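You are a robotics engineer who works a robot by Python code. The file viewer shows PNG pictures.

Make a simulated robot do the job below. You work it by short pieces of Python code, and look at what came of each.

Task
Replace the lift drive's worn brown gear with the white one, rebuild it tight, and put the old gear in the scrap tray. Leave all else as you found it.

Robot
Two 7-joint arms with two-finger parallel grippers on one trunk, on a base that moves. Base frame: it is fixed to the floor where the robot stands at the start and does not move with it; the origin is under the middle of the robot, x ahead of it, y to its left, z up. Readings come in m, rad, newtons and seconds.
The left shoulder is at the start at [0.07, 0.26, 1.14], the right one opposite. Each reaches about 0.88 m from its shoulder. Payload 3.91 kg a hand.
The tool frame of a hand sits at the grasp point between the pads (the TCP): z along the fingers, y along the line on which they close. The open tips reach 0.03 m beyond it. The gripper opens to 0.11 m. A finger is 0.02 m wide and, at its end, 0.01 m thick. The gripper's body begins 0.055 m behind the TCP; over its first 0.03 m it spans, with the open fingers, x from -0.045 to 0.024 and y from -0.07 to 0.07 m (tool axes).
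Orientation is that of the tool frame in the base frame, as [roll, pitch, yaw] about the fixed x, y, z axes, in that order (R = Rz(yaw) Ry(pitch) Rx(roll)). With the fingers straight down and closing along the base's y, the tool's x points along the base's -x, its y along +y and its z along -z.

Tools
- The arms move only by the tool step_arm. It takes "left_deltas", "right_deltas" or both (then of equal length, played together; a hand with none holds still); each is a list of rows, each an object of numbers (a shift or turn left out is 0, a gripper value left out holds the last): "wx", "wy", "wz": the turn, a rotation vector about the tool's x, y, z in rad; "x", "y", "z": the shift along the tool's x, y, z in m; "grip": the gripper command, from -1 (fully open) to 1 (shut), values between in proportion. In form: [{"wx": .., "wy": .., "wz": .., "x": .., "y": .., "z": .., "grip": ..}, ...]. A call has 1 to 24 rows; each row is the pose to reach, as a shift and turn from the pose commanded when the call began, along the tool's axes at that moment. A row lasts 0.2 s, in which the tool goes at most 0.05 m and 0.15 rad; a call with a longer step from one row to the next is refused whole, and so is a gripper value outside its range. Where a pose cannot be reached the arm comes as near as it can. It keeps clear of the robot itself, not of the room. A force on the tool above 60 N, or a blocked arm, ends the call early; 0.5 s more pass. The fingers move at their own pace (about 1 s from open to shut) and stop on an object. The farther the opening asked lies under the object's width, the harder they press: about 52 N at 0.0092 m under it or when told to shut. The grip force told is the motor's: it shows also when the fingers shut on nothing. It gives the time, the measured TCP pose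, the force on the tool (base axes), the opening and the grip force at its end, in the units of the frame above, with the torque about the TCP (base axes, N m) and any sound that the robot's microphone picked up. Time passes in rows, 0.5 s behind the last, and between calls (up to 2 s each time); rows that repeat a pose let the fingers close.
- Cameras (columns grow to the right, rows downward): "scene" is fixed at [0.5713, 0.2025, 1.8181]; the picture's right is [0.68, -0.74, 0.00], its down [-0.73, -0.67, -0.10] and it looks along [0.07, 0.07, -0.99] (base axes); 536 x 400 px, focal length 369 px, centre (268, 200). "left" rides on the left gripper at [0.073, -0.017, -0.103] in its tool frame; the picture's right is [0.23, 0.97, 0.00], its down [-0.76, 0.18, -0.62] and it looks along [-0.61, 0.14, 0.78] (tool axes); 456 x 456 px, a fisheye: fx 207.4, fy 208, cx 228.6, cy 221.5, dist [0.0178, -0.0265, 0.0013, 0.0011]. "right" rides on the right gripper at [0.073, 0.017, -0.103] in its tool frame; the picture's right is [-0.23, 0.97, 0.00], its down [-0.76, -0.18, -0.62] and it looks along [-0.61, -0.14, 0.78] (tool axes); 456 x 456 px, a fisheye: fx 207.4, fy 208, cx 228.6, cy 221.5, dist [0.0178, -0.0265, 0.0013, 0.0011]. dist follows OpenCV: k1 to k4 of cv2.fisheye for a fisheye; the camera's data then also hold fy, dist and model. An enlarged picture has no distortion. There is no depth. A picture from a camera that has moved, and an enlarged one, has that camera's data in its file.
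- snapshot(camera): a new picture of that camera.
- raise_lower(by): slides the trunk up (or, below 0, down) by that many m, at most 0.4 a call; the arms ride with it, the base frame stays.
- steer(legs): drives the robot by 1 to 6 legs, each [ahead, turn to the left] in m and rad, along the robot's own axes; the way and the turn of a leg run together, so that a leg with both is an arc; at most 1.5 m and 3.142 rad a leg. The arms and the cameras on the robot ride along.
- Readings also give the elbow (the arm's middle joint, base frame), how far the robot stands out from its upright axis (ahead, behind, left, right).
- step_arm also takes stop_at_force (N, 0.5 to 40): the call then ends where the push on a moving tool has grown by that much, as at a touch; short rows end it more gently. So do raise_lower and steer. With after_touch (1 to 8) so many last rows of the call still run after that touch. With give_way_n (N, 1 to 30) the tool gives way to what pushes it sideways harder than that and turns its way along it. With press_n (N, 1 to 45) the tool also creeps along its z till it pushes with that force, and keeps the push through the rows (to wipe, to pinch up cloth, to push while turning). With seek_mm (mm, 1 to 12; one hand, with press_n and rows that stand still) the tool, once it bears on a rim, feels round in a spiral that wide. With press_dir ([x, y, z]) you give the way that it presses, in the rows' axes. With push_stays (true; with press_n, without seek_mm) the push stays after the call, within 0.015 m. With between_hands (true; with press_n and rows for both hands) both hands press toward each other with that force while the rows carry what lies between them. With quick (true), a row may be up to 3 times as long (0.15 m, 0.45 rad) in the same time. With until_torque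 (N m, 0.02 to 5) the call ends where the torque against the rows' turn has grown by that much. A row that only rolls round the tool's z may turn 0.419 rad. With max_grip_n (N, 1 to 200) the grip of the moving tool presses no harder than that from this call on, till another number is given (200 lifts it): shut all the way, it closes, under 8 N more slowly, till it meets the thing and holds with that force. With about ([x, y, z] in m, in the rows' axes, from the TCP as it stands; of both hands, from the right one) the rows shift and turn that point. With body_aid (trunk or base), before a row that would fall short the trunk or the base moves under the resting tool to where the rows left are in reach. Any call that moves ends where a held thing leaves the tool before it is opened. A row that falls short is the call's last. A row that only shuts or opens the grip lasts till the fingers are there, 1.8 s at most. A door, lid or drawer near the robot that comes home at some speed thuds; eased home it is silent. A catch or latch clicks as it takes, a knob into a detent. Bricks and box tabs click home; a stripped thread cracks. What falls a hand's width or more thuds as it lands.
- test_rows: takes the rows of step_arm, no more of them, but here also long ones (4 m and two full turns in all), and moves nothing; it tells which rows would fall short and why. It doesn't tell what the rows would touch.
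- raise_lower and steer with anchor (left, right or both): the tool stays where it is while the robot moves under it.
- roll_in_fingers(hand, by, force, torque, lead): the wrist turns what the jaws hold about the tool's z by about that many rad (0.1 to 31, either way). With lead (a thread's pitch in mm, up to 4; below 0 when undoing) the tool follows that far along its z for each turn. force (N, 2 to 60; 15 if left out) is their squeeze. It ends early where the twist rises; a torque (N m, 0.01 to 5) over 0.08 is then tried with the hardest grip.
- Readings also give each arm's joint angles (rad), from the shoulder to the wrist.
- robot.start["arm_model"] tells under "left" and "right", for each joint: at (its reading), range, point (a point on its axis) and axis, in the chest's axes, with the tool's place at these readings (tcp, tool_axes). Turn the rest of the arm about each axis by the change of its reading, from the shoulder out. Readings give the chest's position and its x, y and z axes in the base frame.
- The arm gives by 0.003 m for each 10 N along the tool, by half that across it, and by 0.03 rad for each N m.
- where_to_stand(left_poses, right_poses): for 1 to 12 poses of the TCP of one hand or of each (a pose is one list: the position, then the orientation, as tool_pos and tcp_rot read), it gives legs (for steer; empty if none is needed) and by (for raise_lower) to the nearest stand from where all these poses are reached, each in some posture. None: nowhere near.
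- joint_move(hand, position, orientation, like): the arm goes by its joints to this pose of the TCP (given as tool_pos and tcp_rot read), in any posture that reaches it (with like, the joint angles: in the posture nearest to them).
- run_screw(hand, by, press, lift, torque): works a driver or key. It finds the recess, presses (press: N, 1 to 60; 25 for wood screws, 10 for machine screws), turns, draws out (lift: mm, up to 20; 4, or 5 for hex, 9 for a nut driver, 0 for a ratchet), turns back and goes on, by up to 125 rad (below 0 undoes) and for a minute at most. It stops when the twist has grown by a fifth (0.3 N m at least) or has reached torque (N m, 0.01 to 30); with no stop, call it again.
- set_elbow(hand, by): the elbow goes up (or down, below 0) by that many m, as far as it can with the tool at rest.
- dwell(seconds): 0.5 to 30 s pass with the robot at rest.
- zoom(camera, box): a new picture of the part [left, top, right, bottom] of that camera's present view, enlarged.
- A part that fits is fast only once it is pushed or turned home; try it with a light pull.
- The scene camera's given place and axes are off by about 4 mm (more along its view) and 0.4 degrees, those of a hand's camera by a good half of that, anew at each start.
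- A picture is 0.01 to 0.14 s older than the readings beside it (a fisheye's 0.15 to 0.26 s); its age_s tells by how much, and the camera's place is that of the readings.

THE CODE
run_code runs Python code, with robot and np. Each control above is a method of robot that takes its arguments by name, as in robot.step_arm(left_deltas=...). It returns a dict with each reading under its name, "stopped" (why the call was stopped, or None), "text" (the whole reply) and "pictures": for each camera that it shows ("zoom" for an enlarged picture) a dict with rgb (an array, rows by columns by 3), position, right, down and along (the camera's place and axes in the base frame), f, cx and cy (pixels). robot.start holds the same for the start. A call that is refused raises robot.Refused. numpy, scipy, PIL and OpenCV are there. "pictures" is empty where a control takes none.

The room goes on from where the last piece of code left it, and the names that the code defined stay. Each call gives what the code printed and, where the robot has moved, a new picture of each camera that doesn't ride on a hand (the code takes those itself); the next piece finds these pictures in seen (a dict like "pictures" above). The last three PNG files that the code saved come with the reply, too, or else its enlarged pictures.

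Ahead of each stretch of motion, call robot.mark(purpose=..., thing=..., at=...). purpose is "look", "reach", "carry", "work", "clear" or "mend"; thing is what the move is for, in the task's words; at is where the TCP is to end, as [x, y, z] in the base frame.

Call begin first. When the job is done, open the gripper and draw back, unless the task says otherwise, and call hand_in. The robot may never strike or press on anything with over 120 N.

Request:
begin()

```text
The code runs in /workdir/runs/start0.
time_s: 0.0
left_tool_pos: [0.5039, 0.3835, 1.0472]
left_tcp_rot: [3.141, 0.0, 3.141]
left_contact_force: [0.5, -0.7, 0.4]
left_moment: [-0.01, 0.03, -0.02]
left_grip_width: 0.1098
left_finger_force: 0.0
left_joint angles: [-0.644, 2.496, 0.576, 1.812, -1.084, 0.599, 2.522]
left_elbow: [0.2798, 0.4738, 1.3721]
right_tool_pos: [0.456, -0.0124, 0.9663]
right_tcp_rot: [-3.14, 0.002, -3.141]
right_contact_force: [0.5, 0.3, 0.7]
right_moment: [-0.01, -0.02, -0.01]
right_grip_width: 0.1096
right_finger_force: 0.0
right_joint angles: [1.943, 0.044, -1.754, 1.787, -1.326, 0.326, -2.964]
right_elbow: [0.4255, -0.2467, 1.2731]
trunk travel left (down, up): [-0.65, 0.29]
robot x, y, heading: [0.0021, -0.0001, -0.0]
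stands out: [0.557, 0.284, 0.558, 0.323]
chest position: [-0.0006, 0.0011, 1.1407]
chest axes: [[1.0, 0.0, -0.0002], [0.0, 1.0, -0.0002], [0.0002, 0.0002, 1.0]]
at 0 s; pictures: scene
```

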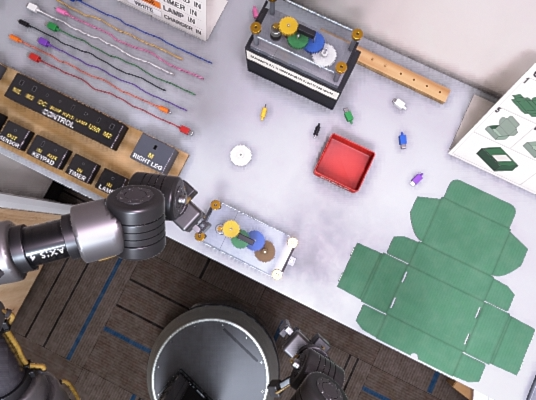

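```python
from PIL import Image
import numpy as np
print(robot.start.keys())
print({k:v for k,v in robot.start['pictures']['scene'].items() if k!='rgb'})
def save(p,n,s=1):
    im=Image.fromarray(p['rgb'])
    if s!=1: im=im.resize((int(im.width*s),int(im.height*s)),Image.LANCZOS)
    im.save(n)
z1=robot.zoom(camera='scene',box=[190,185,310,290])
z2=robot.zoom(camera='scene',box=[235,0,375,115])
z3=robot.zoom(camera='scene',box=[200,90,400,240])
print(z1['text'])
print({k:v for k,v in z1['pictures']['zoom'].items() if k!='rgb'}, z1['pictures']['zoom']['rgb'].shape)
```

```text
dict_keys(['stopped', 'text', 'time_s', 'left_tool_pos', 'left_tcp_rot', 'left_contact_force', 'left_moment', 'left_grip_width', 'left_finger_force', 'left_joint angles', 'left_elbow', 'right_tool_pos', 'right_tcp_rot', 'right_contact_force', 'right_moment', 'right_grip_width', 'right_finger_force', 'right_joint angles', 'right_elbow', 'trunk travel left (down, up)', 'robot x, y, heading', 'stands out', 'chest position', 'chest axes', 'pictures', 'arm_model'])
{'position': array([0.5713, 0.2025, 1.8181]), 'right': array([ 0.6763, -0.7366,  0.    ]), 'down': array([-0.7328, -0.6729, -0.101 ]), 'along': array([ 0.0744,  0.0683, -0.9949]), 'f': 368.9, 'cx': 268.0, 'cy': 200.0, 'age_s': 0.093}
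3.81 times; it has an f, cx and cy of its own
{'position': array([0.5713, 0.2025, 1.8181]), 'right': array([ 0.6763, -0.7366,  0.    ]), 'down': array([-0.7328, -0.6729, -0.101 ]), 'along': array([ 0.0744,  0.0683, -0.9949]), 'f': 1405.2, 'cx': 336.6, 'cy': 57.1, 'age_s': 0.093} (400, 536, 3)
at 0 s; pictures: 002_zoom.png, 003_zoom.png, 004_zoom.png
```

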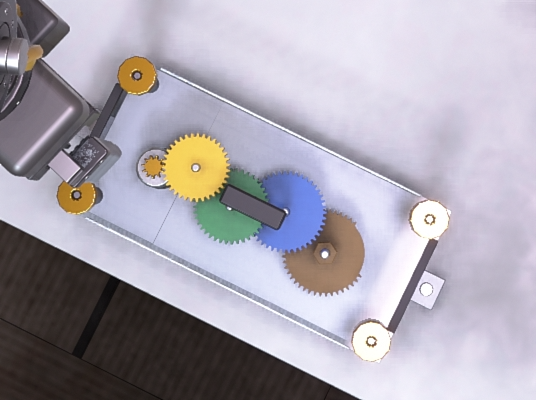

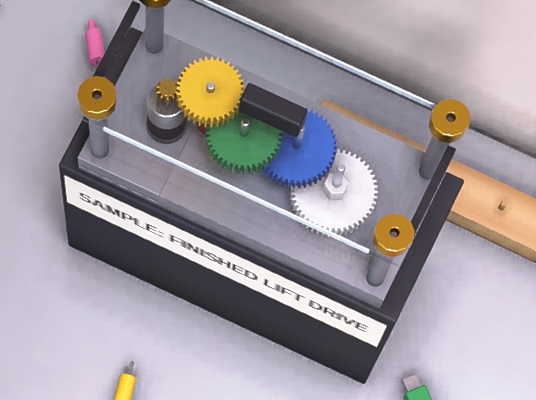

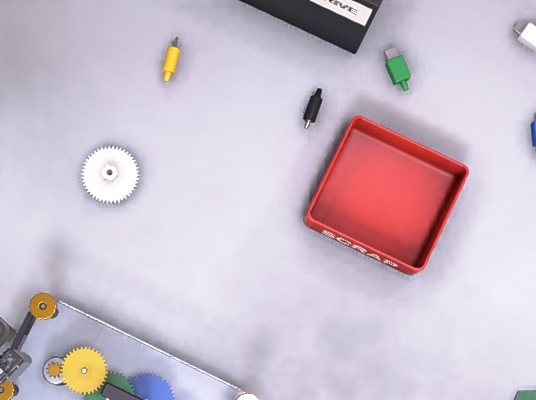

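```python
L=robot.snapshot(camera='left'); R=robot.snapshot(camera='right')
print(L['text']);
print({k:v for k,v in L['pictures']['left'].items() if k!='rgb'})
print({k:v for k,v in R['pictures']['right'].items() if k!='rgb'})
save(L['pictures']['left'],'l.png',2); save(R['pictures']['right'],'r.png',2)
save(robot.start['pictures']['scene'],'s.png',2.5)
print(robot.start['arm_model'])
```

```text
taken
{'position': array([0.43  , 0.3653, 1.1496]), 'right': array([-0.2269,  0.9739, -0.0011]), 'down': array([0.7618, 0.1782, 0.6228]), 'along': array([ 0.6068,  0.1405, -0.7823]), 'f': 207.4, 'cx': 228.6, 'cy': 221.5, 'fy': 208.0, 'dist': array([ 0.0178, -0.0265,  0.0013,  0.0011]), 'model': 'fisheye', 'age_s': 0.203}
{'position': array([0.3817, 0.0069, 1.0674]), 'right': array([0.2275, 0.9738, 0.    ]), 'down': array([ 0.7615, -0.1779,  0.6233]), 'along': array([ 0.607 , -0.1418, -0.782 ]), 'f': 207.4, 'cx': 228.6, 'cy': 221.5, 'fy': 208.0, 'dist': array([ 0.0178, -0.0265,  0.0013,  0.0011]), 'model': 'fisheye', 'age_s': 0.171}
{'left': {'at': [-0.64368, 2.496, 0.57631, 1.81183, -1.08402, 0.59795, 2.52148], 'range': [[-1.15192, 2.96706], [-0.40143, 2.56563], [-2.56563, 2.56563], [0.03491, 2.51327], [-1.46608, 1.46608], [-2.00713, 2.00713], [-3.00197, 3.00197]], 'point': [[0.0698, 0.1876, 0.0001], [0.0698, 0.26, 0.0001], [0.1242, 0.3283, 0.0727], [0.278, 0.4741, 0.2345], [0.4678, 0.3576, 0.1623], [0.5034, 0.3829, 0.0982], [0.5034, 0.3829, 0.0432]], 'axis': [[0.0, -1.0, -0.0002], [0.8, 0.0001, -0.5999], [-0.4792, -0.6016, -0.6391], [0.1333, 0.6698, -0.7305], [-0.6725, -0.4803, -0.5631], [-0.5811, 0.8138, -0.0002], [-0.0002, 0.0001, 1.0]], 'slides': [False, False, False, False, False, False, False], 'tcp': [0.5034, 0.3829, -0.0918], 'tool_axes': [[-1.0, 0.0001, -0.0002], [0.0001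, 1.0, -0.0001], [0.0002, -0.0001, -1.0]]}, 'right': {'at': [1.94203, 0.04363, -1.75475, 1.78739, -1.32645, 0.32638, -2.96305], 'range': [[-1.15192, 2.96706], [-0.40143, 2.56563], [-2.56563, 2.56563], [0.03491, 2.51327], [-1.46608, 1.46608], [-2.00713, 2.00713], [-3.00197, 3.00197]], 'point': [[0.0698, -0.188, 0.0001], [0.0698, -0.2603, 0.0], [0.1755, -0.2653, 0.0412], [0.4254, -0.2464, 0.1324], [0.4319, -0.0164, 0.0892], [0.4564, -0.012, 0.0158], [0.4564, -0.0119, -0.0392]], 'axis': [[0.0, -1.0, -0.0002], [0.3629, 0.0002, -0.9318], [0.9309, -0.0437, 0.3625], [-0.3494, 0.1825, 0.919], [0.932, 0.1684, 0.3208], [-0.1779, 0.9841, 0.0001], [0.0001, 0.0002, -1.0]], 'slides': [False, False, False, False, False, False, False], 'tcp': [0.4564, -0.0119, -0.1742], 'tool_axes': [[-1.0, -0.0002, -0.0001], [-0.0002, 1.0, 0.0002], [0.0001, 0.0002, -1.0]]}}
at 0 s; pictures: l.png, r.png, s.png
```

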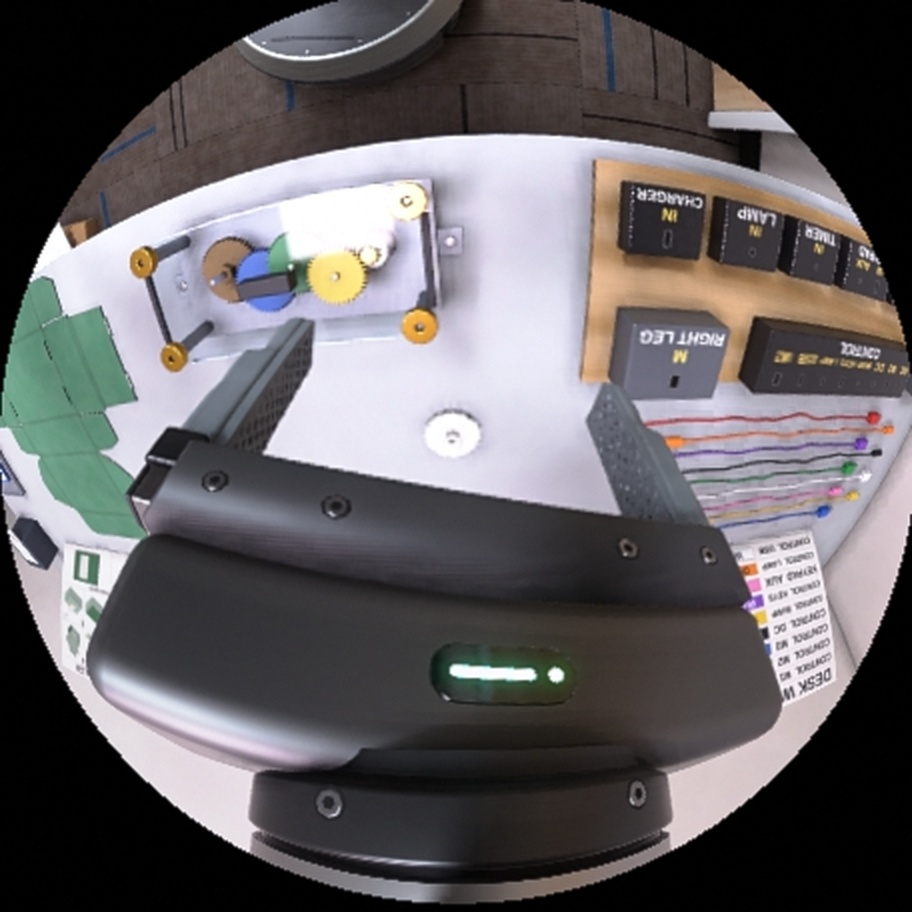

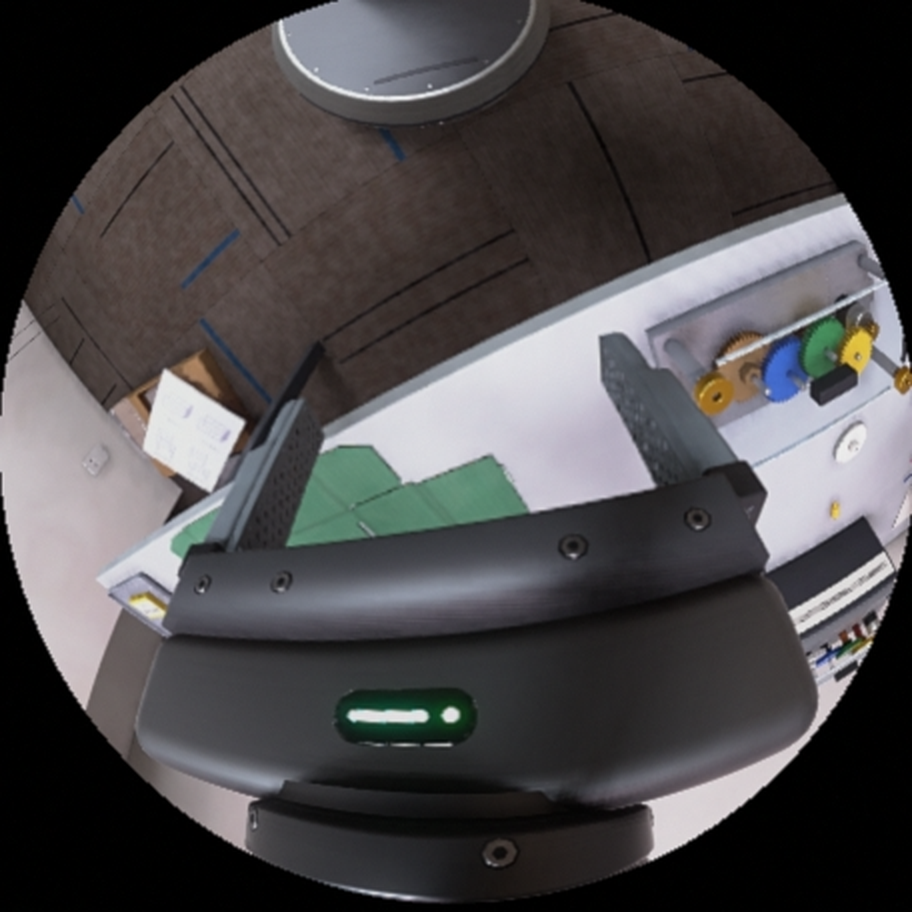

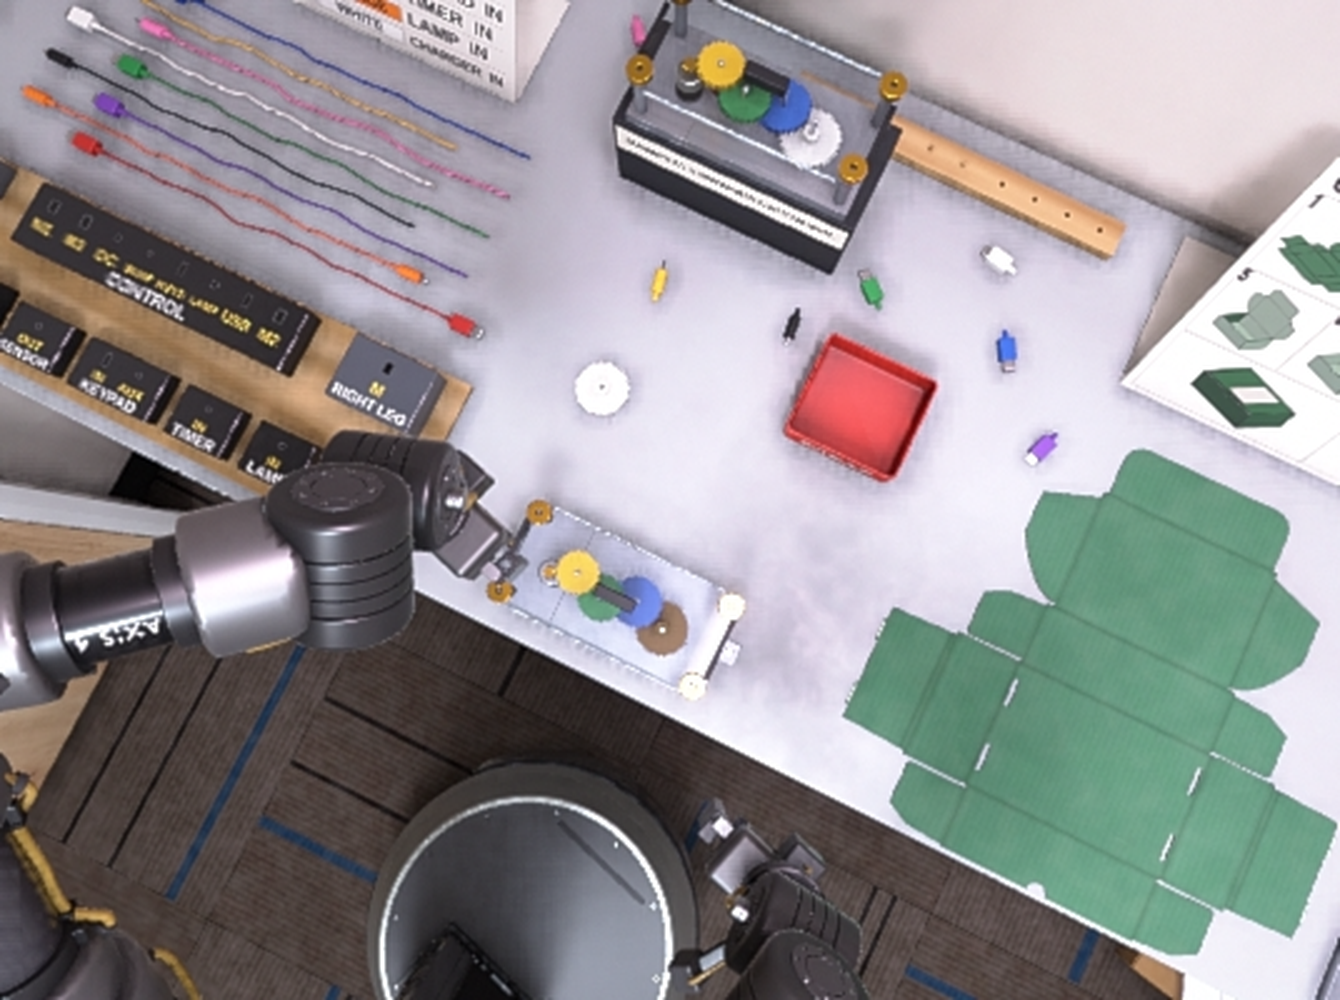

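```python
zl=robot.zoom(camera='left',box=[55,65,240,200])['pictures']['zoom']
zl2=robot.zoom(camera='left',box=[90,95,205,175])['pictures']['zoom']
zr=robot.zoom(camera='right',box=[320,110,456,225])['pictures']['zoom']
for z in (zl,zl2,zr): print({k:v for k,v in z.items() if k!='rgb'}, z['rgb'].shape)
save(zl,'a.png',2);save(zl2,'b.png',2);save(zr,'c.png',2)
```

```text
{'position': array([0.43  , 0.3653, 1.1496]), 'right': array([-0.2269,  0.9739, -0.0011]), 'down': array([0.7618, 0.1782, 0.6228]), 'along': array([ 0.6068,  0.1405, -0.7823]), 'f': 206.1, 'cx': 441.8, 'cy': 441.8, 'age_s': 0.203} (456, 456, 3)
{'position': array([0.43  , 0.3653, 1.1496]), 'right': array([-0.2269,  0.9739, -0.0011]), 'down': array([0.7618, 0.1782, 0.6228]), 'along': array([ 0.6068,  0.1405, -0.7823]), 'f': 551.7, 'cx': 519.9, 'cy': 527.3, 'age_s': 0.203} (456, 456, 3)
{'position': array([0.3817, 0.0069, 1.0674]), 'right': array([0.2275, 0.9738, 0.    ]), 'down': array([ 0.7615, -0.1779,  0.6233]), 'along': array([ 0.607 , -0.1418, -0.782 ]), 'f': 209.6, 'cx': 6.4, 'cy': 449.3, 'age_s': 0.171} (456, 456, 3)
at 0 s; pictures: a.png, b.png, c.png
```

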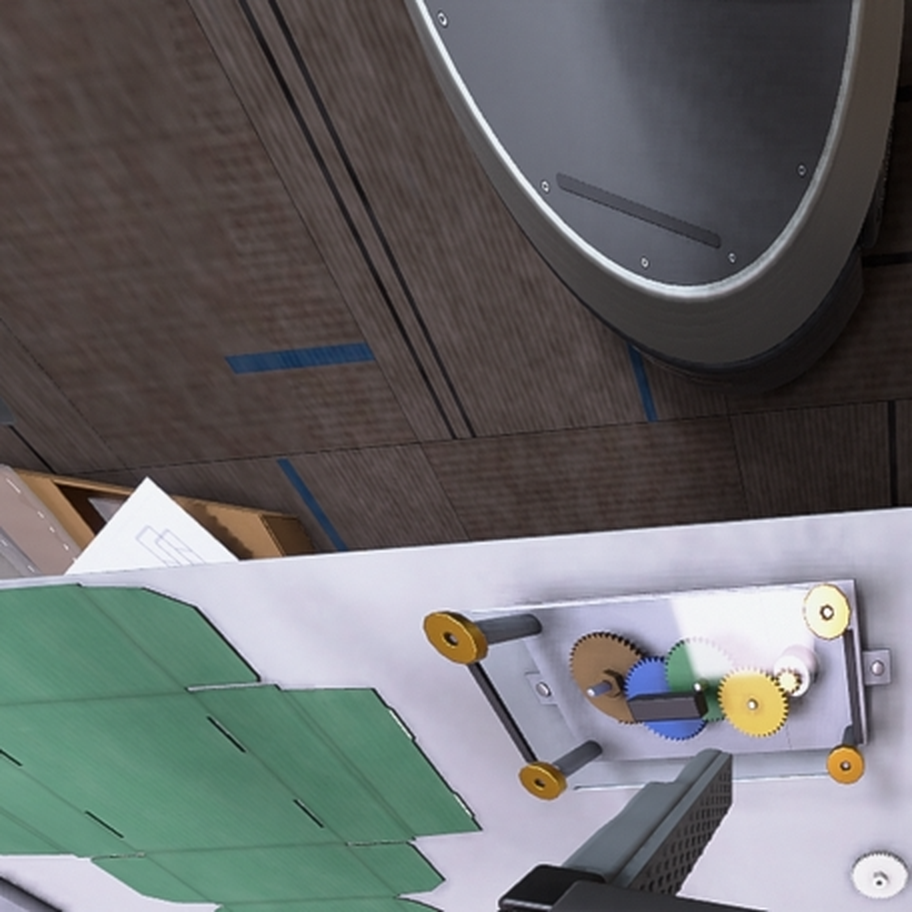

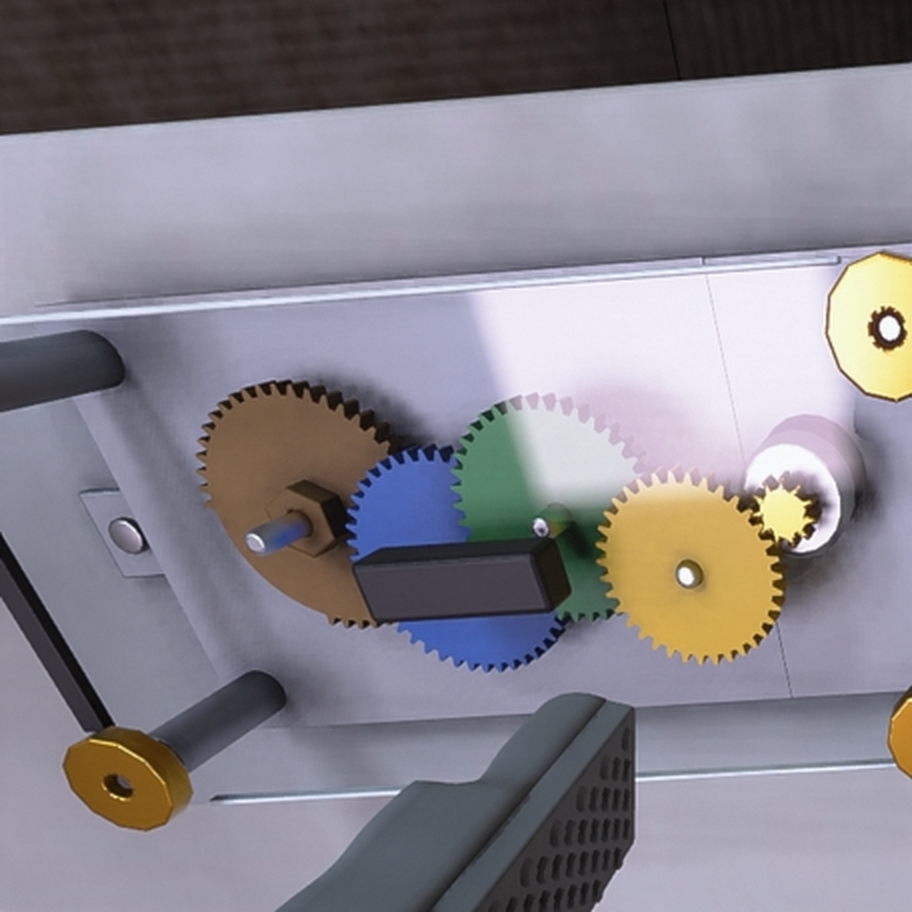

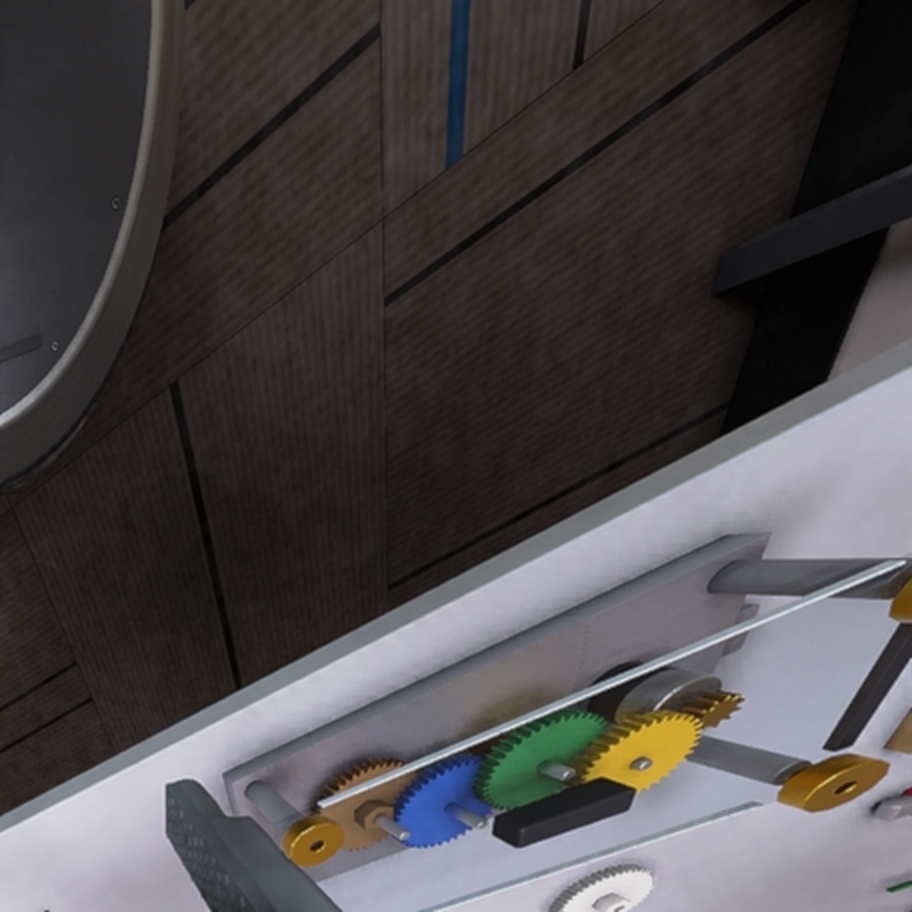

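```python
zr1=robot.zoom(camera='right',box=[335,160,400,215])['pictures']['zoom']
zr2=robot.zoom(camera='right',box=[385,140,456,210])['pictures']['zoom']
zl3=robot.zoom(camera='left',box=[60,110,125,195])['pictures']['zoom']
for z in (zr1,zr2,zl3): print({k:v for k,v in z.items() if k in('f','cx','cy')}, z['rgb'].shape)
save(zr1,'a.png',2);save(zr2,'b.png',2);save(zl3,'c.png',2)
```

```text
{'f': 793.9, 'cx': -446.1, 'cy': 402.9} (456, 456, 3)
{'f': 219.7, 'cx': -15.3, 'cy': 471.0} (456, 456, 3)
{'f': 656.0, 'cx': 814.7, 'cy': 542.3} (456, 456, 3)
at 0 s; pictures: a.png, b.png, c.png
```

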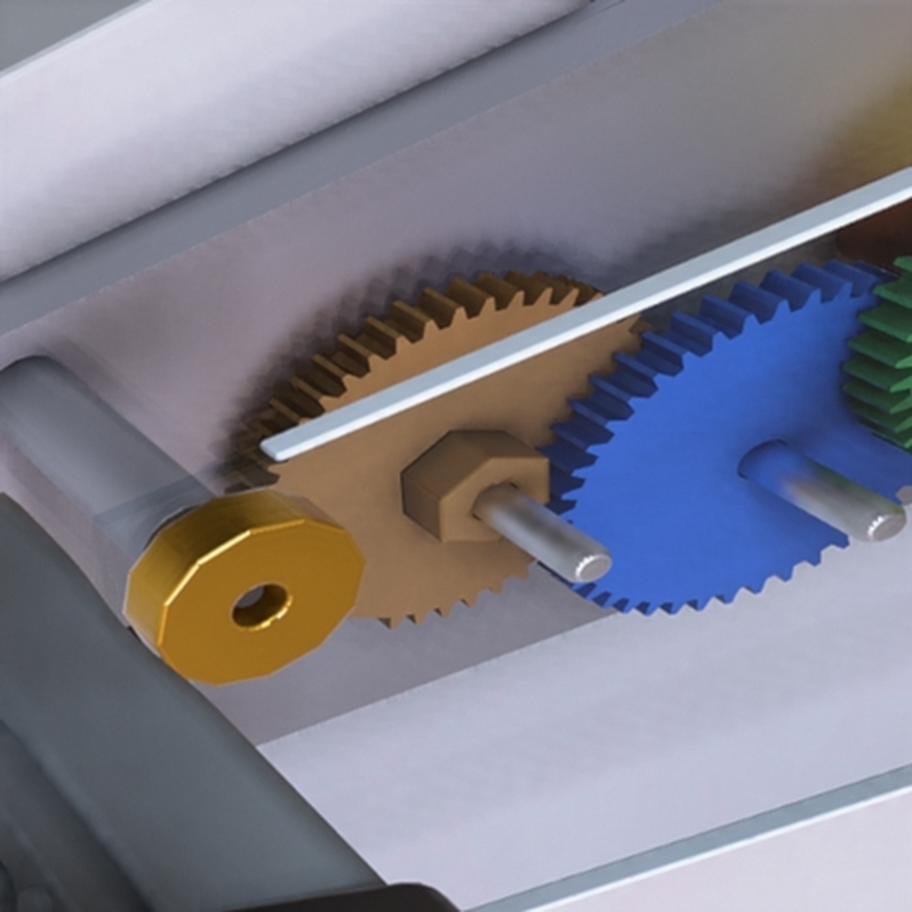

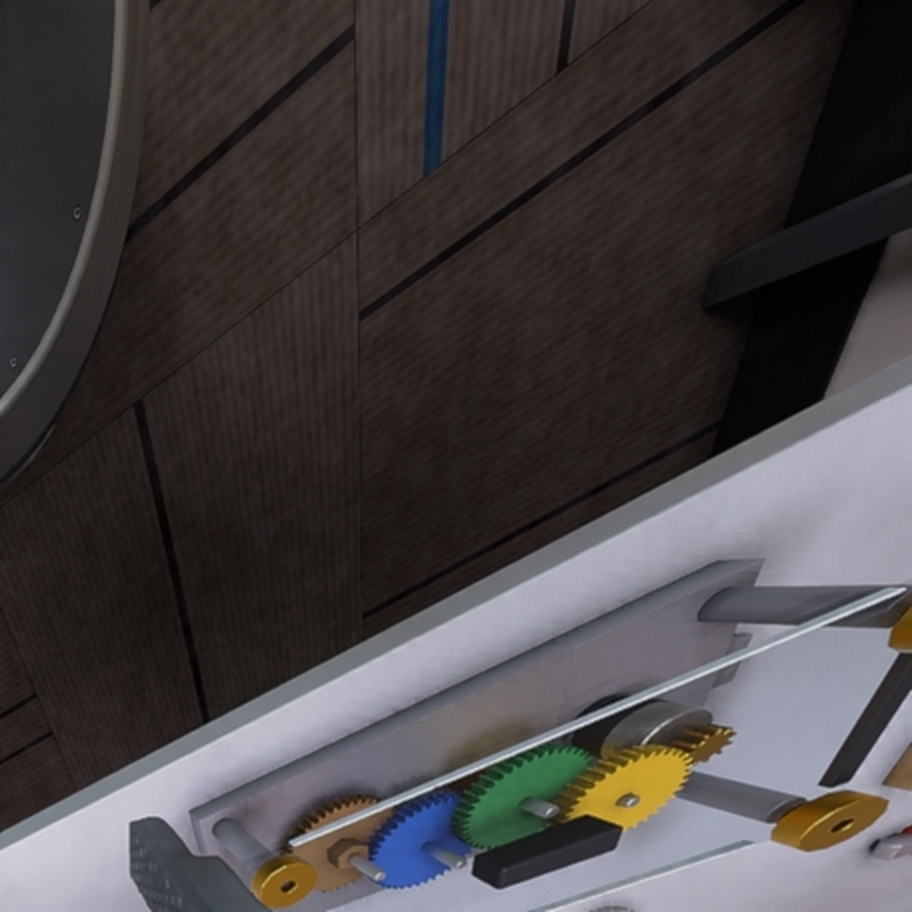

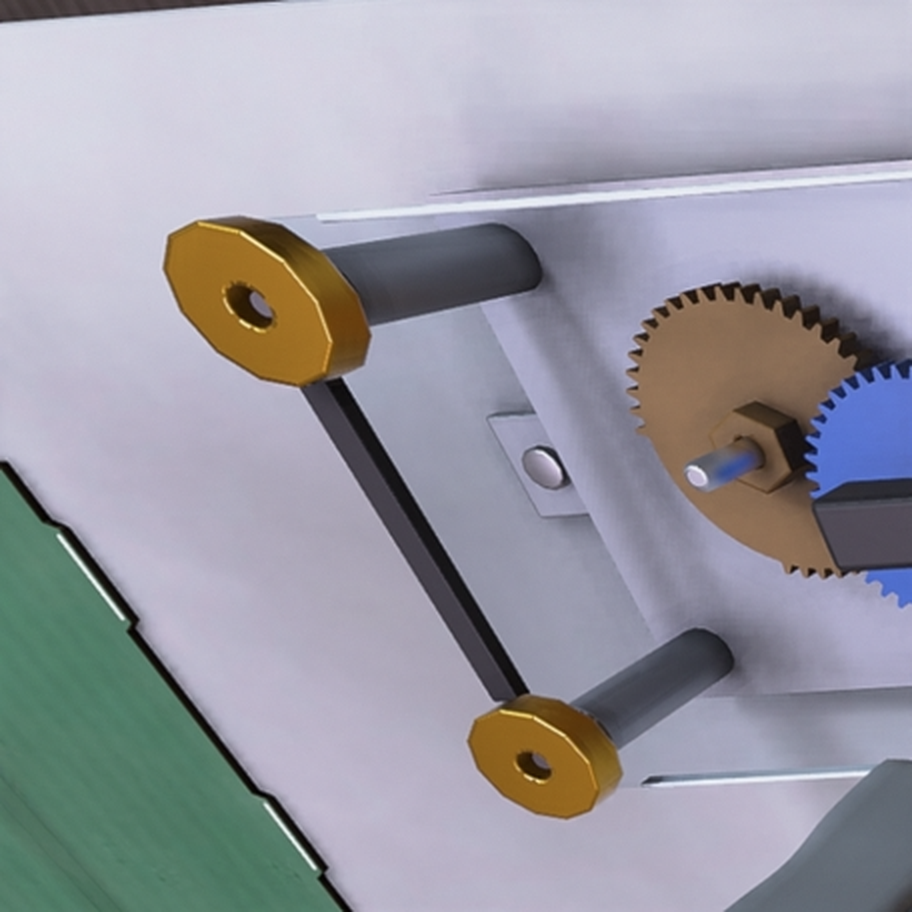

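```python
zl4=robot.zoom(camera='left',box=[160,85,240,180])['pictures']['zoom']
zl5=robot.zoom(camera='left',box=[205,195,250,240])['pictures']['zoom']
zs1=robot.zoom(camera='scene',box=[255,5,345,72])['pictures']['zoom']
for z in (zl4,zl5,zs1): print({k:v for k,v in z.items() if k in('f','cx','cy')}, z['rgb'].shape)
save(zl4,'a.png',2);save(zl5,'b.png',2);save(zs1,'c.png',2)
```

```text
{'f': 756.8, 'cx': 356.8, 'cy': 609.0} (456, 456, 3)
{'f': 1701.1, 'cx': 237.1, 'cy': 261.5} (456, 456, 3)
{'f': 2196.9, 'cx': 77.4, 'cy': 1161.8} (400, 536, 3)
at 0 s; pictures: a.png, b.png, c.png
```

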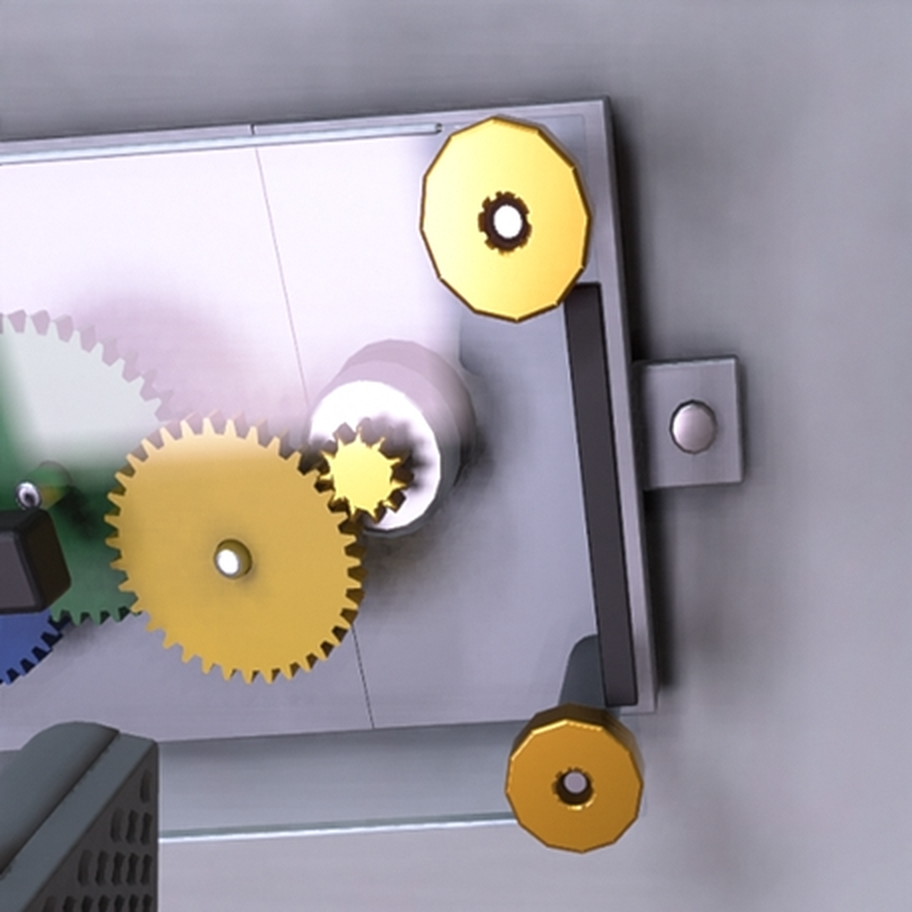

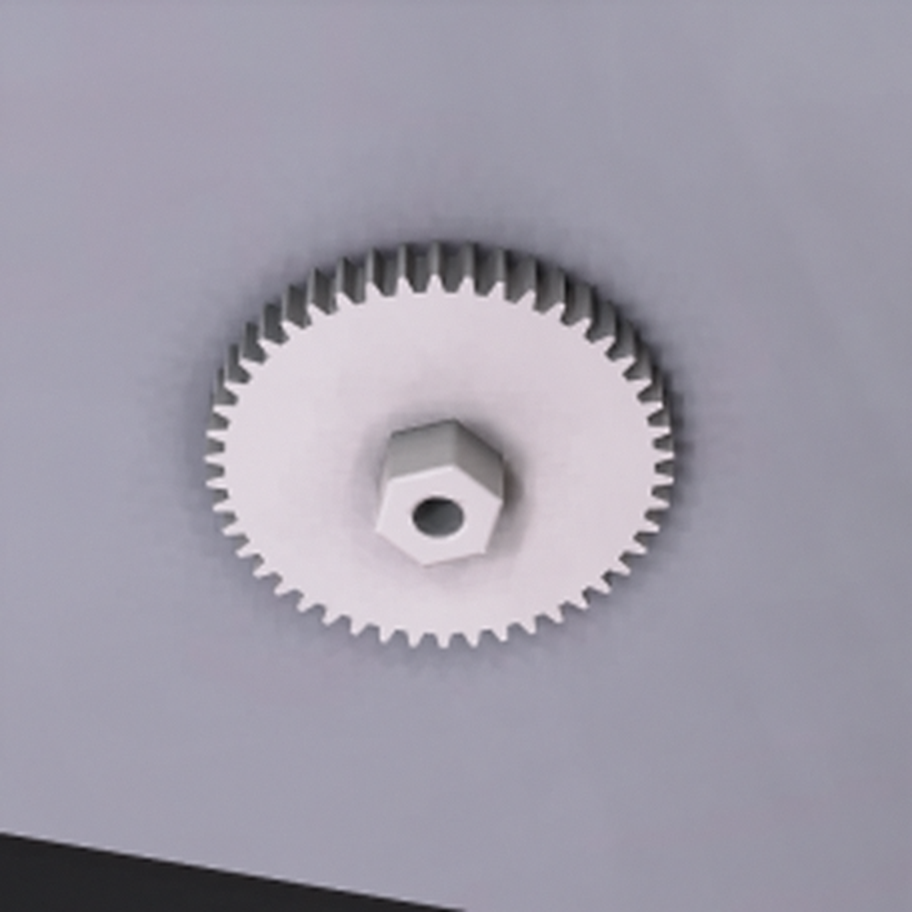

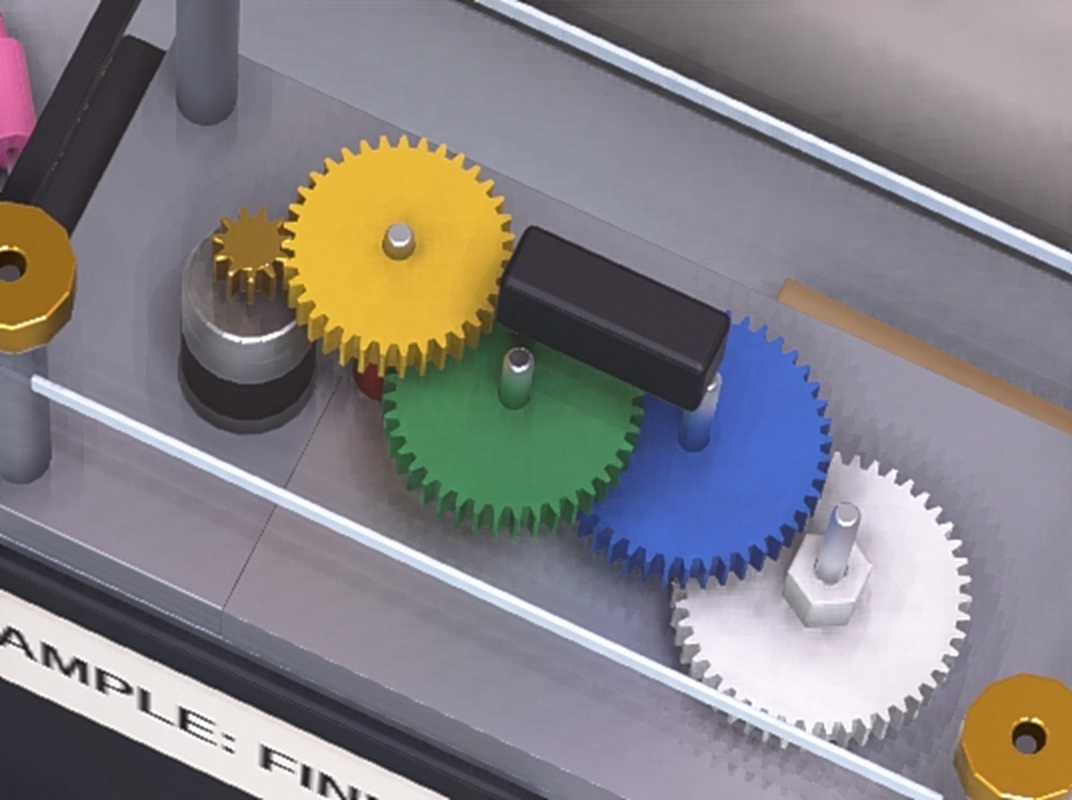

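```python
import cv2
from scipy.spatial.transform import Rotation as Ro
np.set_printoptions(precision=4,suppress=True,linewidth=150)
def ray(p,u,v,s=1):
    if s!=1: u=(u+0.5)/s-0.5; v=(v+0.5)/s-0.5
    if p.get('model')=='fisheye':
        xd=(u-p['cx'])/p['f']; yd=(v-p['cy'])/p['fy']; td=np.hypot(xd,yd); th=td; k=p['dist']
        for _ in range(20): th=td/(1+k[0]*th**2+k[1]*th**4+k[2]*th**6+k[3]*th**8)
        d=np.array([np.sin(th)*xd/td,np.sin(th)*yd/td,np.cos(th)])
    else: d=np.array([(u-p['cx'])/p['f'],(v-p['cy'])/p['f'],1.])
    w=d[0]*np.array(p['right'])+d[1]*np.array(p['down'])+d[2]*np.array(p['along'])
    return np.array(p['position']),w/np.linalg.norm(w)
def proj(p,X,s=1):
    X=np.atleast_2d(X)-np.array(p['position'])
    c=np.stack([X@p['right'],X@p['down'],X@p['along']],1)
    if p.get('model')=='fisheye':
        r=np.hypot(c[:,0],c[:,1]); th=np.arctan2(r,c[:,2]); k=p['dist']
        td=th*(1+k[0]*th**2+k[1]*th**4+k[2]*th**6+k[3]*th**8)
        uv=np.stack([p['cx']+p['f']*td*c[:,0]/r,p['cy']+p['fy']*td*c[:,1]/r],1)
    else: uv=np.stack([p['cx']+p['f']*c[:,0]/c[:,2],p['cy']+p['f']*c[:,1]/c[:,2]],1)
    return (uv+0.5)*s-0.5
def tri(rs):
    A=np.zeros((3,3));b=np.zeros(3)
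    for o,d in rs:
        M=np.eye(3)-np.outer(d,d);A+=M;b+=M@o
    X=np.linalg.solve(A,b)
    return X,np.array([np.linalg.norm(np.cross(X-o,d)) for o,d in rs])
def atz(r,z):
    o,d=r; return o+d*(z-o[2])/d[2]
s1=z1['pictures']['zoom']; s2=z2['pictures']['zoom']; s3=z3['pictures']['zoom']
obs={'A':[ray(s1,76,195),ray(zl4,505,221,2)],
'B':[ray(s1,137,75),ray(zl4,574,787,2),ray(zr,845,789,2)],
'C':[ray(s1,429,219),ray(zl3,533,765,2)],
'D':[ray(s1,371,341),ray(zl3,251,305,2),ray(zr1,262,605,2)],
'sbrown':[ray(s1,325,254),ray(zl3,696,475,2),ray(zr1,592,567,2)],
'sblue':[ray(s1,286,212),ray(zr1,886,524,2)],
'sgreen':[ray(s1,229,208),ray(zl4,27,495,2),ray(zr,566,774,2)],
'syellow':[ray(s1,195,168),ray(zl4,228,561,2),ray(zr,644,765,2)],
'white':[ray(s3,110,172),ray(zl5,437,516,2),ray(zr,612,905,2)],
'screwR':[ray(s1,426,289),ray(zl3,541,466,2)],
}
for k,v in obs.items():
    print(k,*tri(v), '| hands only', tri(v[1:]) if len(v)>2 else '')
zs2=robot.zoom(camera='scene',box=[350,35,460,115])['pictures']['zoom']
zs3=robot.zoom(camera='scene',box=[205,205,295,272])['pictures']['zoom']
zl6=robot.zoom(camera='left',box=[95,110,160,165])['pictures']['zoom']
save(zs2,'a.png',2);save(zs3,'b.png',2);save(zl6,'c.png',2)
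```

```text
A [0.4586 0.3363 0.8724] [0.0043 0.0043] | hands only 
B [0.5441 0.3605 0.8848] [0.0044 0.0047 0.0028] | hands only (array([0.5466, 0.3647, 0.8826]), array([0.0023, 0.0023]))
C [0.6068 0.1512 0.8747] [0.0042 0.0042] | hands only 
D [0.5216 0.1293 0.8833] [0.0063 0.0055 0.004 ] | hands only (array([0.524 , 0.1335, 0.8818]), array([0.0027, 0.0027]))
sbrown [0.5416 0.1891 0.8632] [0.0059 0.0054 0.0035] | hands only (array([0.544 , 0.1931, 0.8617]), array([0.0026, 0.0026]))
sblue [0.542  0.2223 0.8709] [0.0005 0.0005] | hands only 
sgreen [0.5214 0.2571 0.8632] [0.0059 0.0053 0.003 ] | hands only (array([0.5244, 0.2612, 0.861 ]), array([0.0019, 0.0019]))
syellow [0.5249 0.2922 0.8634] [0.0054 0.005  0.0029] | hands only (array([0.5276, 0.2963, 0.8612]), array([0.002, 0.002]))
white [0.6898 0.4164 0.8137] [0.0037 0.0042 0.0013] | hands only (array([0.6943, 0.4212, 0.8101]), array([0.0008, 0.0008]))
screwR [0.571  0.114  0.7935] [0.004 0.004] | hands only
at 0 s; pictures: a.png, b.png, c.png
```

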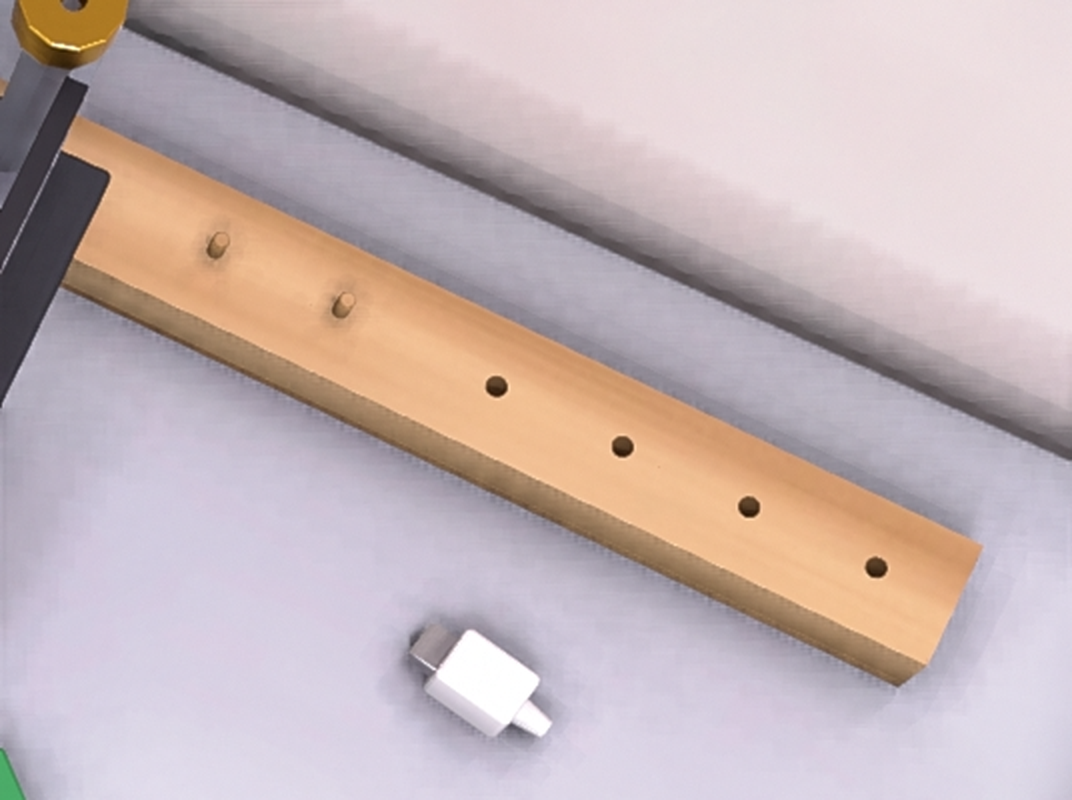

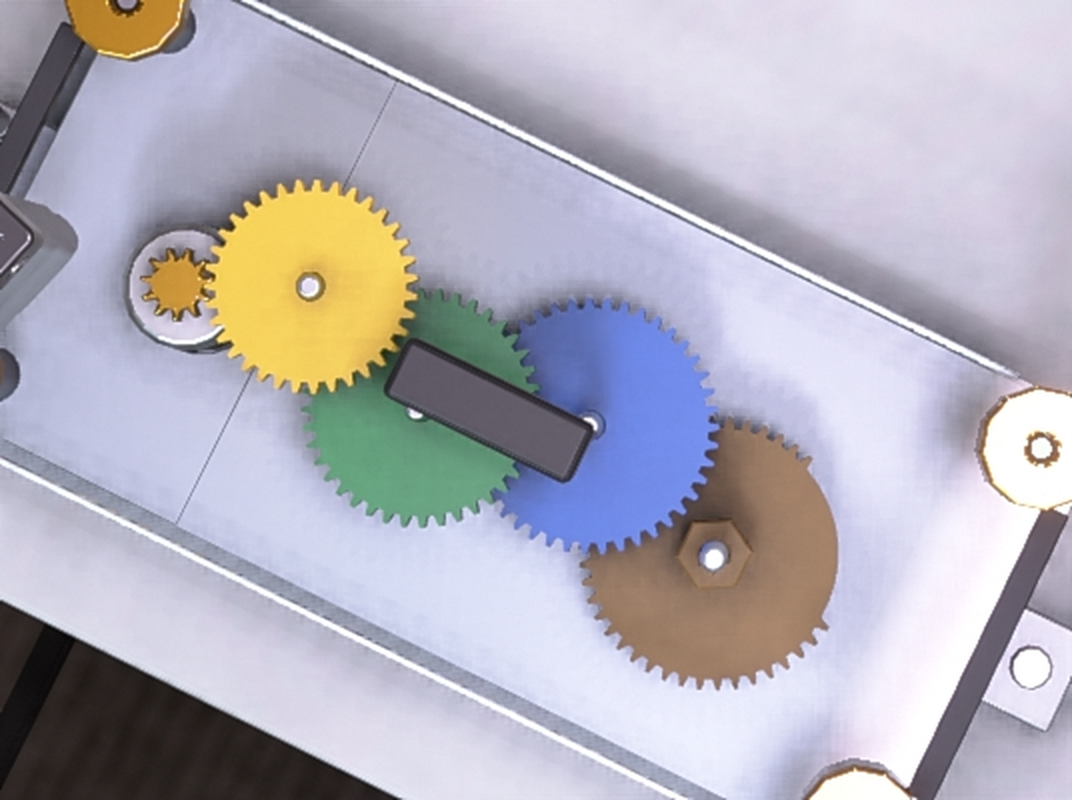

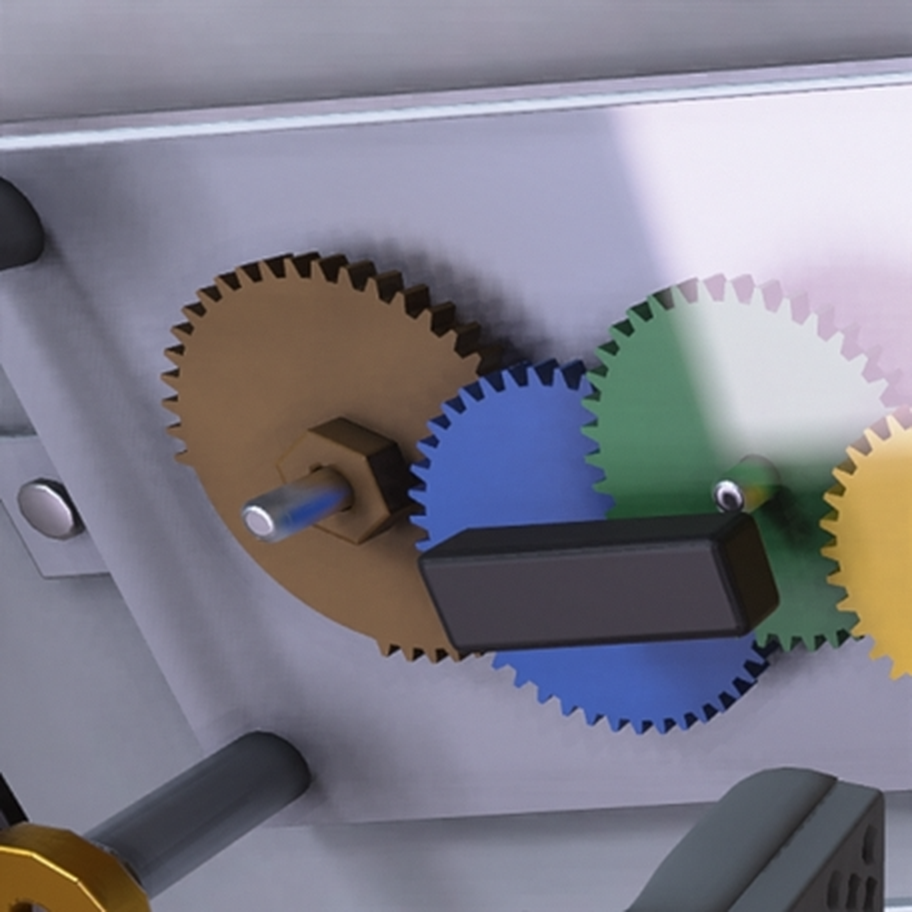

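```python
def ray(p,u,v,s=1):
    u=u/s; v=v/s
    if p.get('model')=='fisheye':
        xd=(u-p['cx'])/p['f']; yd=(v-p['cy'])/p['fy']; td=np.hypot(xd,yd); th=td; k=p['dist']
        for _ in range(20): th=td/(1+k[0]*th**2+k[1]*th**4+k[2]*th**6+k[3]*th**8)
        d=np.array([np.sin(th)*xd/td,np.sin(th)*yd/td,np.cos(th)])
    else: d=np.array([(u-p['cx'])/p['f'],(v-p['cy'])/p['f'],1.])
    w=d[0]*np.array(p['right'])+d[1]*np.array(p['down'])+d[2]*np.array(p['along'])
    return np.array(p['position']),w/np.linalg.norm(w)
def proj(p,X,s=1):
    X=np.atleast_2d(X)-np.array(p['position'])
    c=np.stack([X@p['right'],X@p['down'],X@p['along']],1)
    if p.get('model')=='fisheye':
        r=np.hypot(c[:,0],c[:,1])+1e-12; th=np.arctan2(r,c[:,2]); k=p['dist']
        td=th*(1+k[0]*th**2+k[1]*th**4+k[2]*th**6+k[3]*th**8)
        uv=np.stack([p['cx']+p['f']*td*c[:,0]/r,p['cy']+p['fy']*td*c[:,1]/r],1)
    else: uv=np.stack([p['cx']+p['f']*c[:,0]/c[:,2],p['cy']+p['f']*c[:,1]/c[:,2]],1)
    return uv*s
def rect(p,c,half,n=800,hy=None):
    # top view on plane z=c[2]; picture up = +x, picture left = +y
    hy=hy or half; m=int(round(n*hy/half))
    xs=c[0]+half-(np.arange(n)+.5)*2*half/n; ys=c[1]+hy-(np.arange(m)+.5)*2*hy/m
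    XX,YY=np.meshgrid(xs,ys,indexing='ij')
    uv=proj(p,np.stack([XX.ravel(),YY.ravel(),np.full(XX.size,c[2])],1))-0.5
    return cv2.remap(p['rgb'],uv[:,0].reshape(n,m).astype('f4'),uv[:,1].reshape(n,m).astype('f4'),cv2.INTER_CUBIC)
def grid(im,c,half,step,hy=None,col=(255,0,0)):
    im=im.copy(); n,m=im.shape[:2]; hy=hy or half
    for x in np.arange(np.ceil((c[0]-half)/step)*step,c[0]+half,step):
        r=int(round((c[0]+half-x)/(2*half)*n)); cv2.line(im,(0,r),(m,r),col,1); cv2.putText(im,'%.3f'%x,(2,r-2),0,0.4,col,1)
    for y in np.arange(np.ceil((c[1]-hy)/step)*step,c[1]+hy,step):
        q=int(round((c[1]+hy-y)/(2*hy)*m)); cv2.line(im,(q,0),(q,n),col,1); cv2.putText(im,'%.3f'%y,(q+2,12),0,0.4,col,1)
    return im
zs4=robot.zoom(camera='scene',box=[150,70,430,310])['pictures']['zoom']
c=[0.70,0.24,0.795]
Image.fromarray(grid(rect(zs4,c,0.32,900,0.42),c,0.32,0.05,0.42)).save('a.png')
```

```text
at 0 s; pictures: a.png
```

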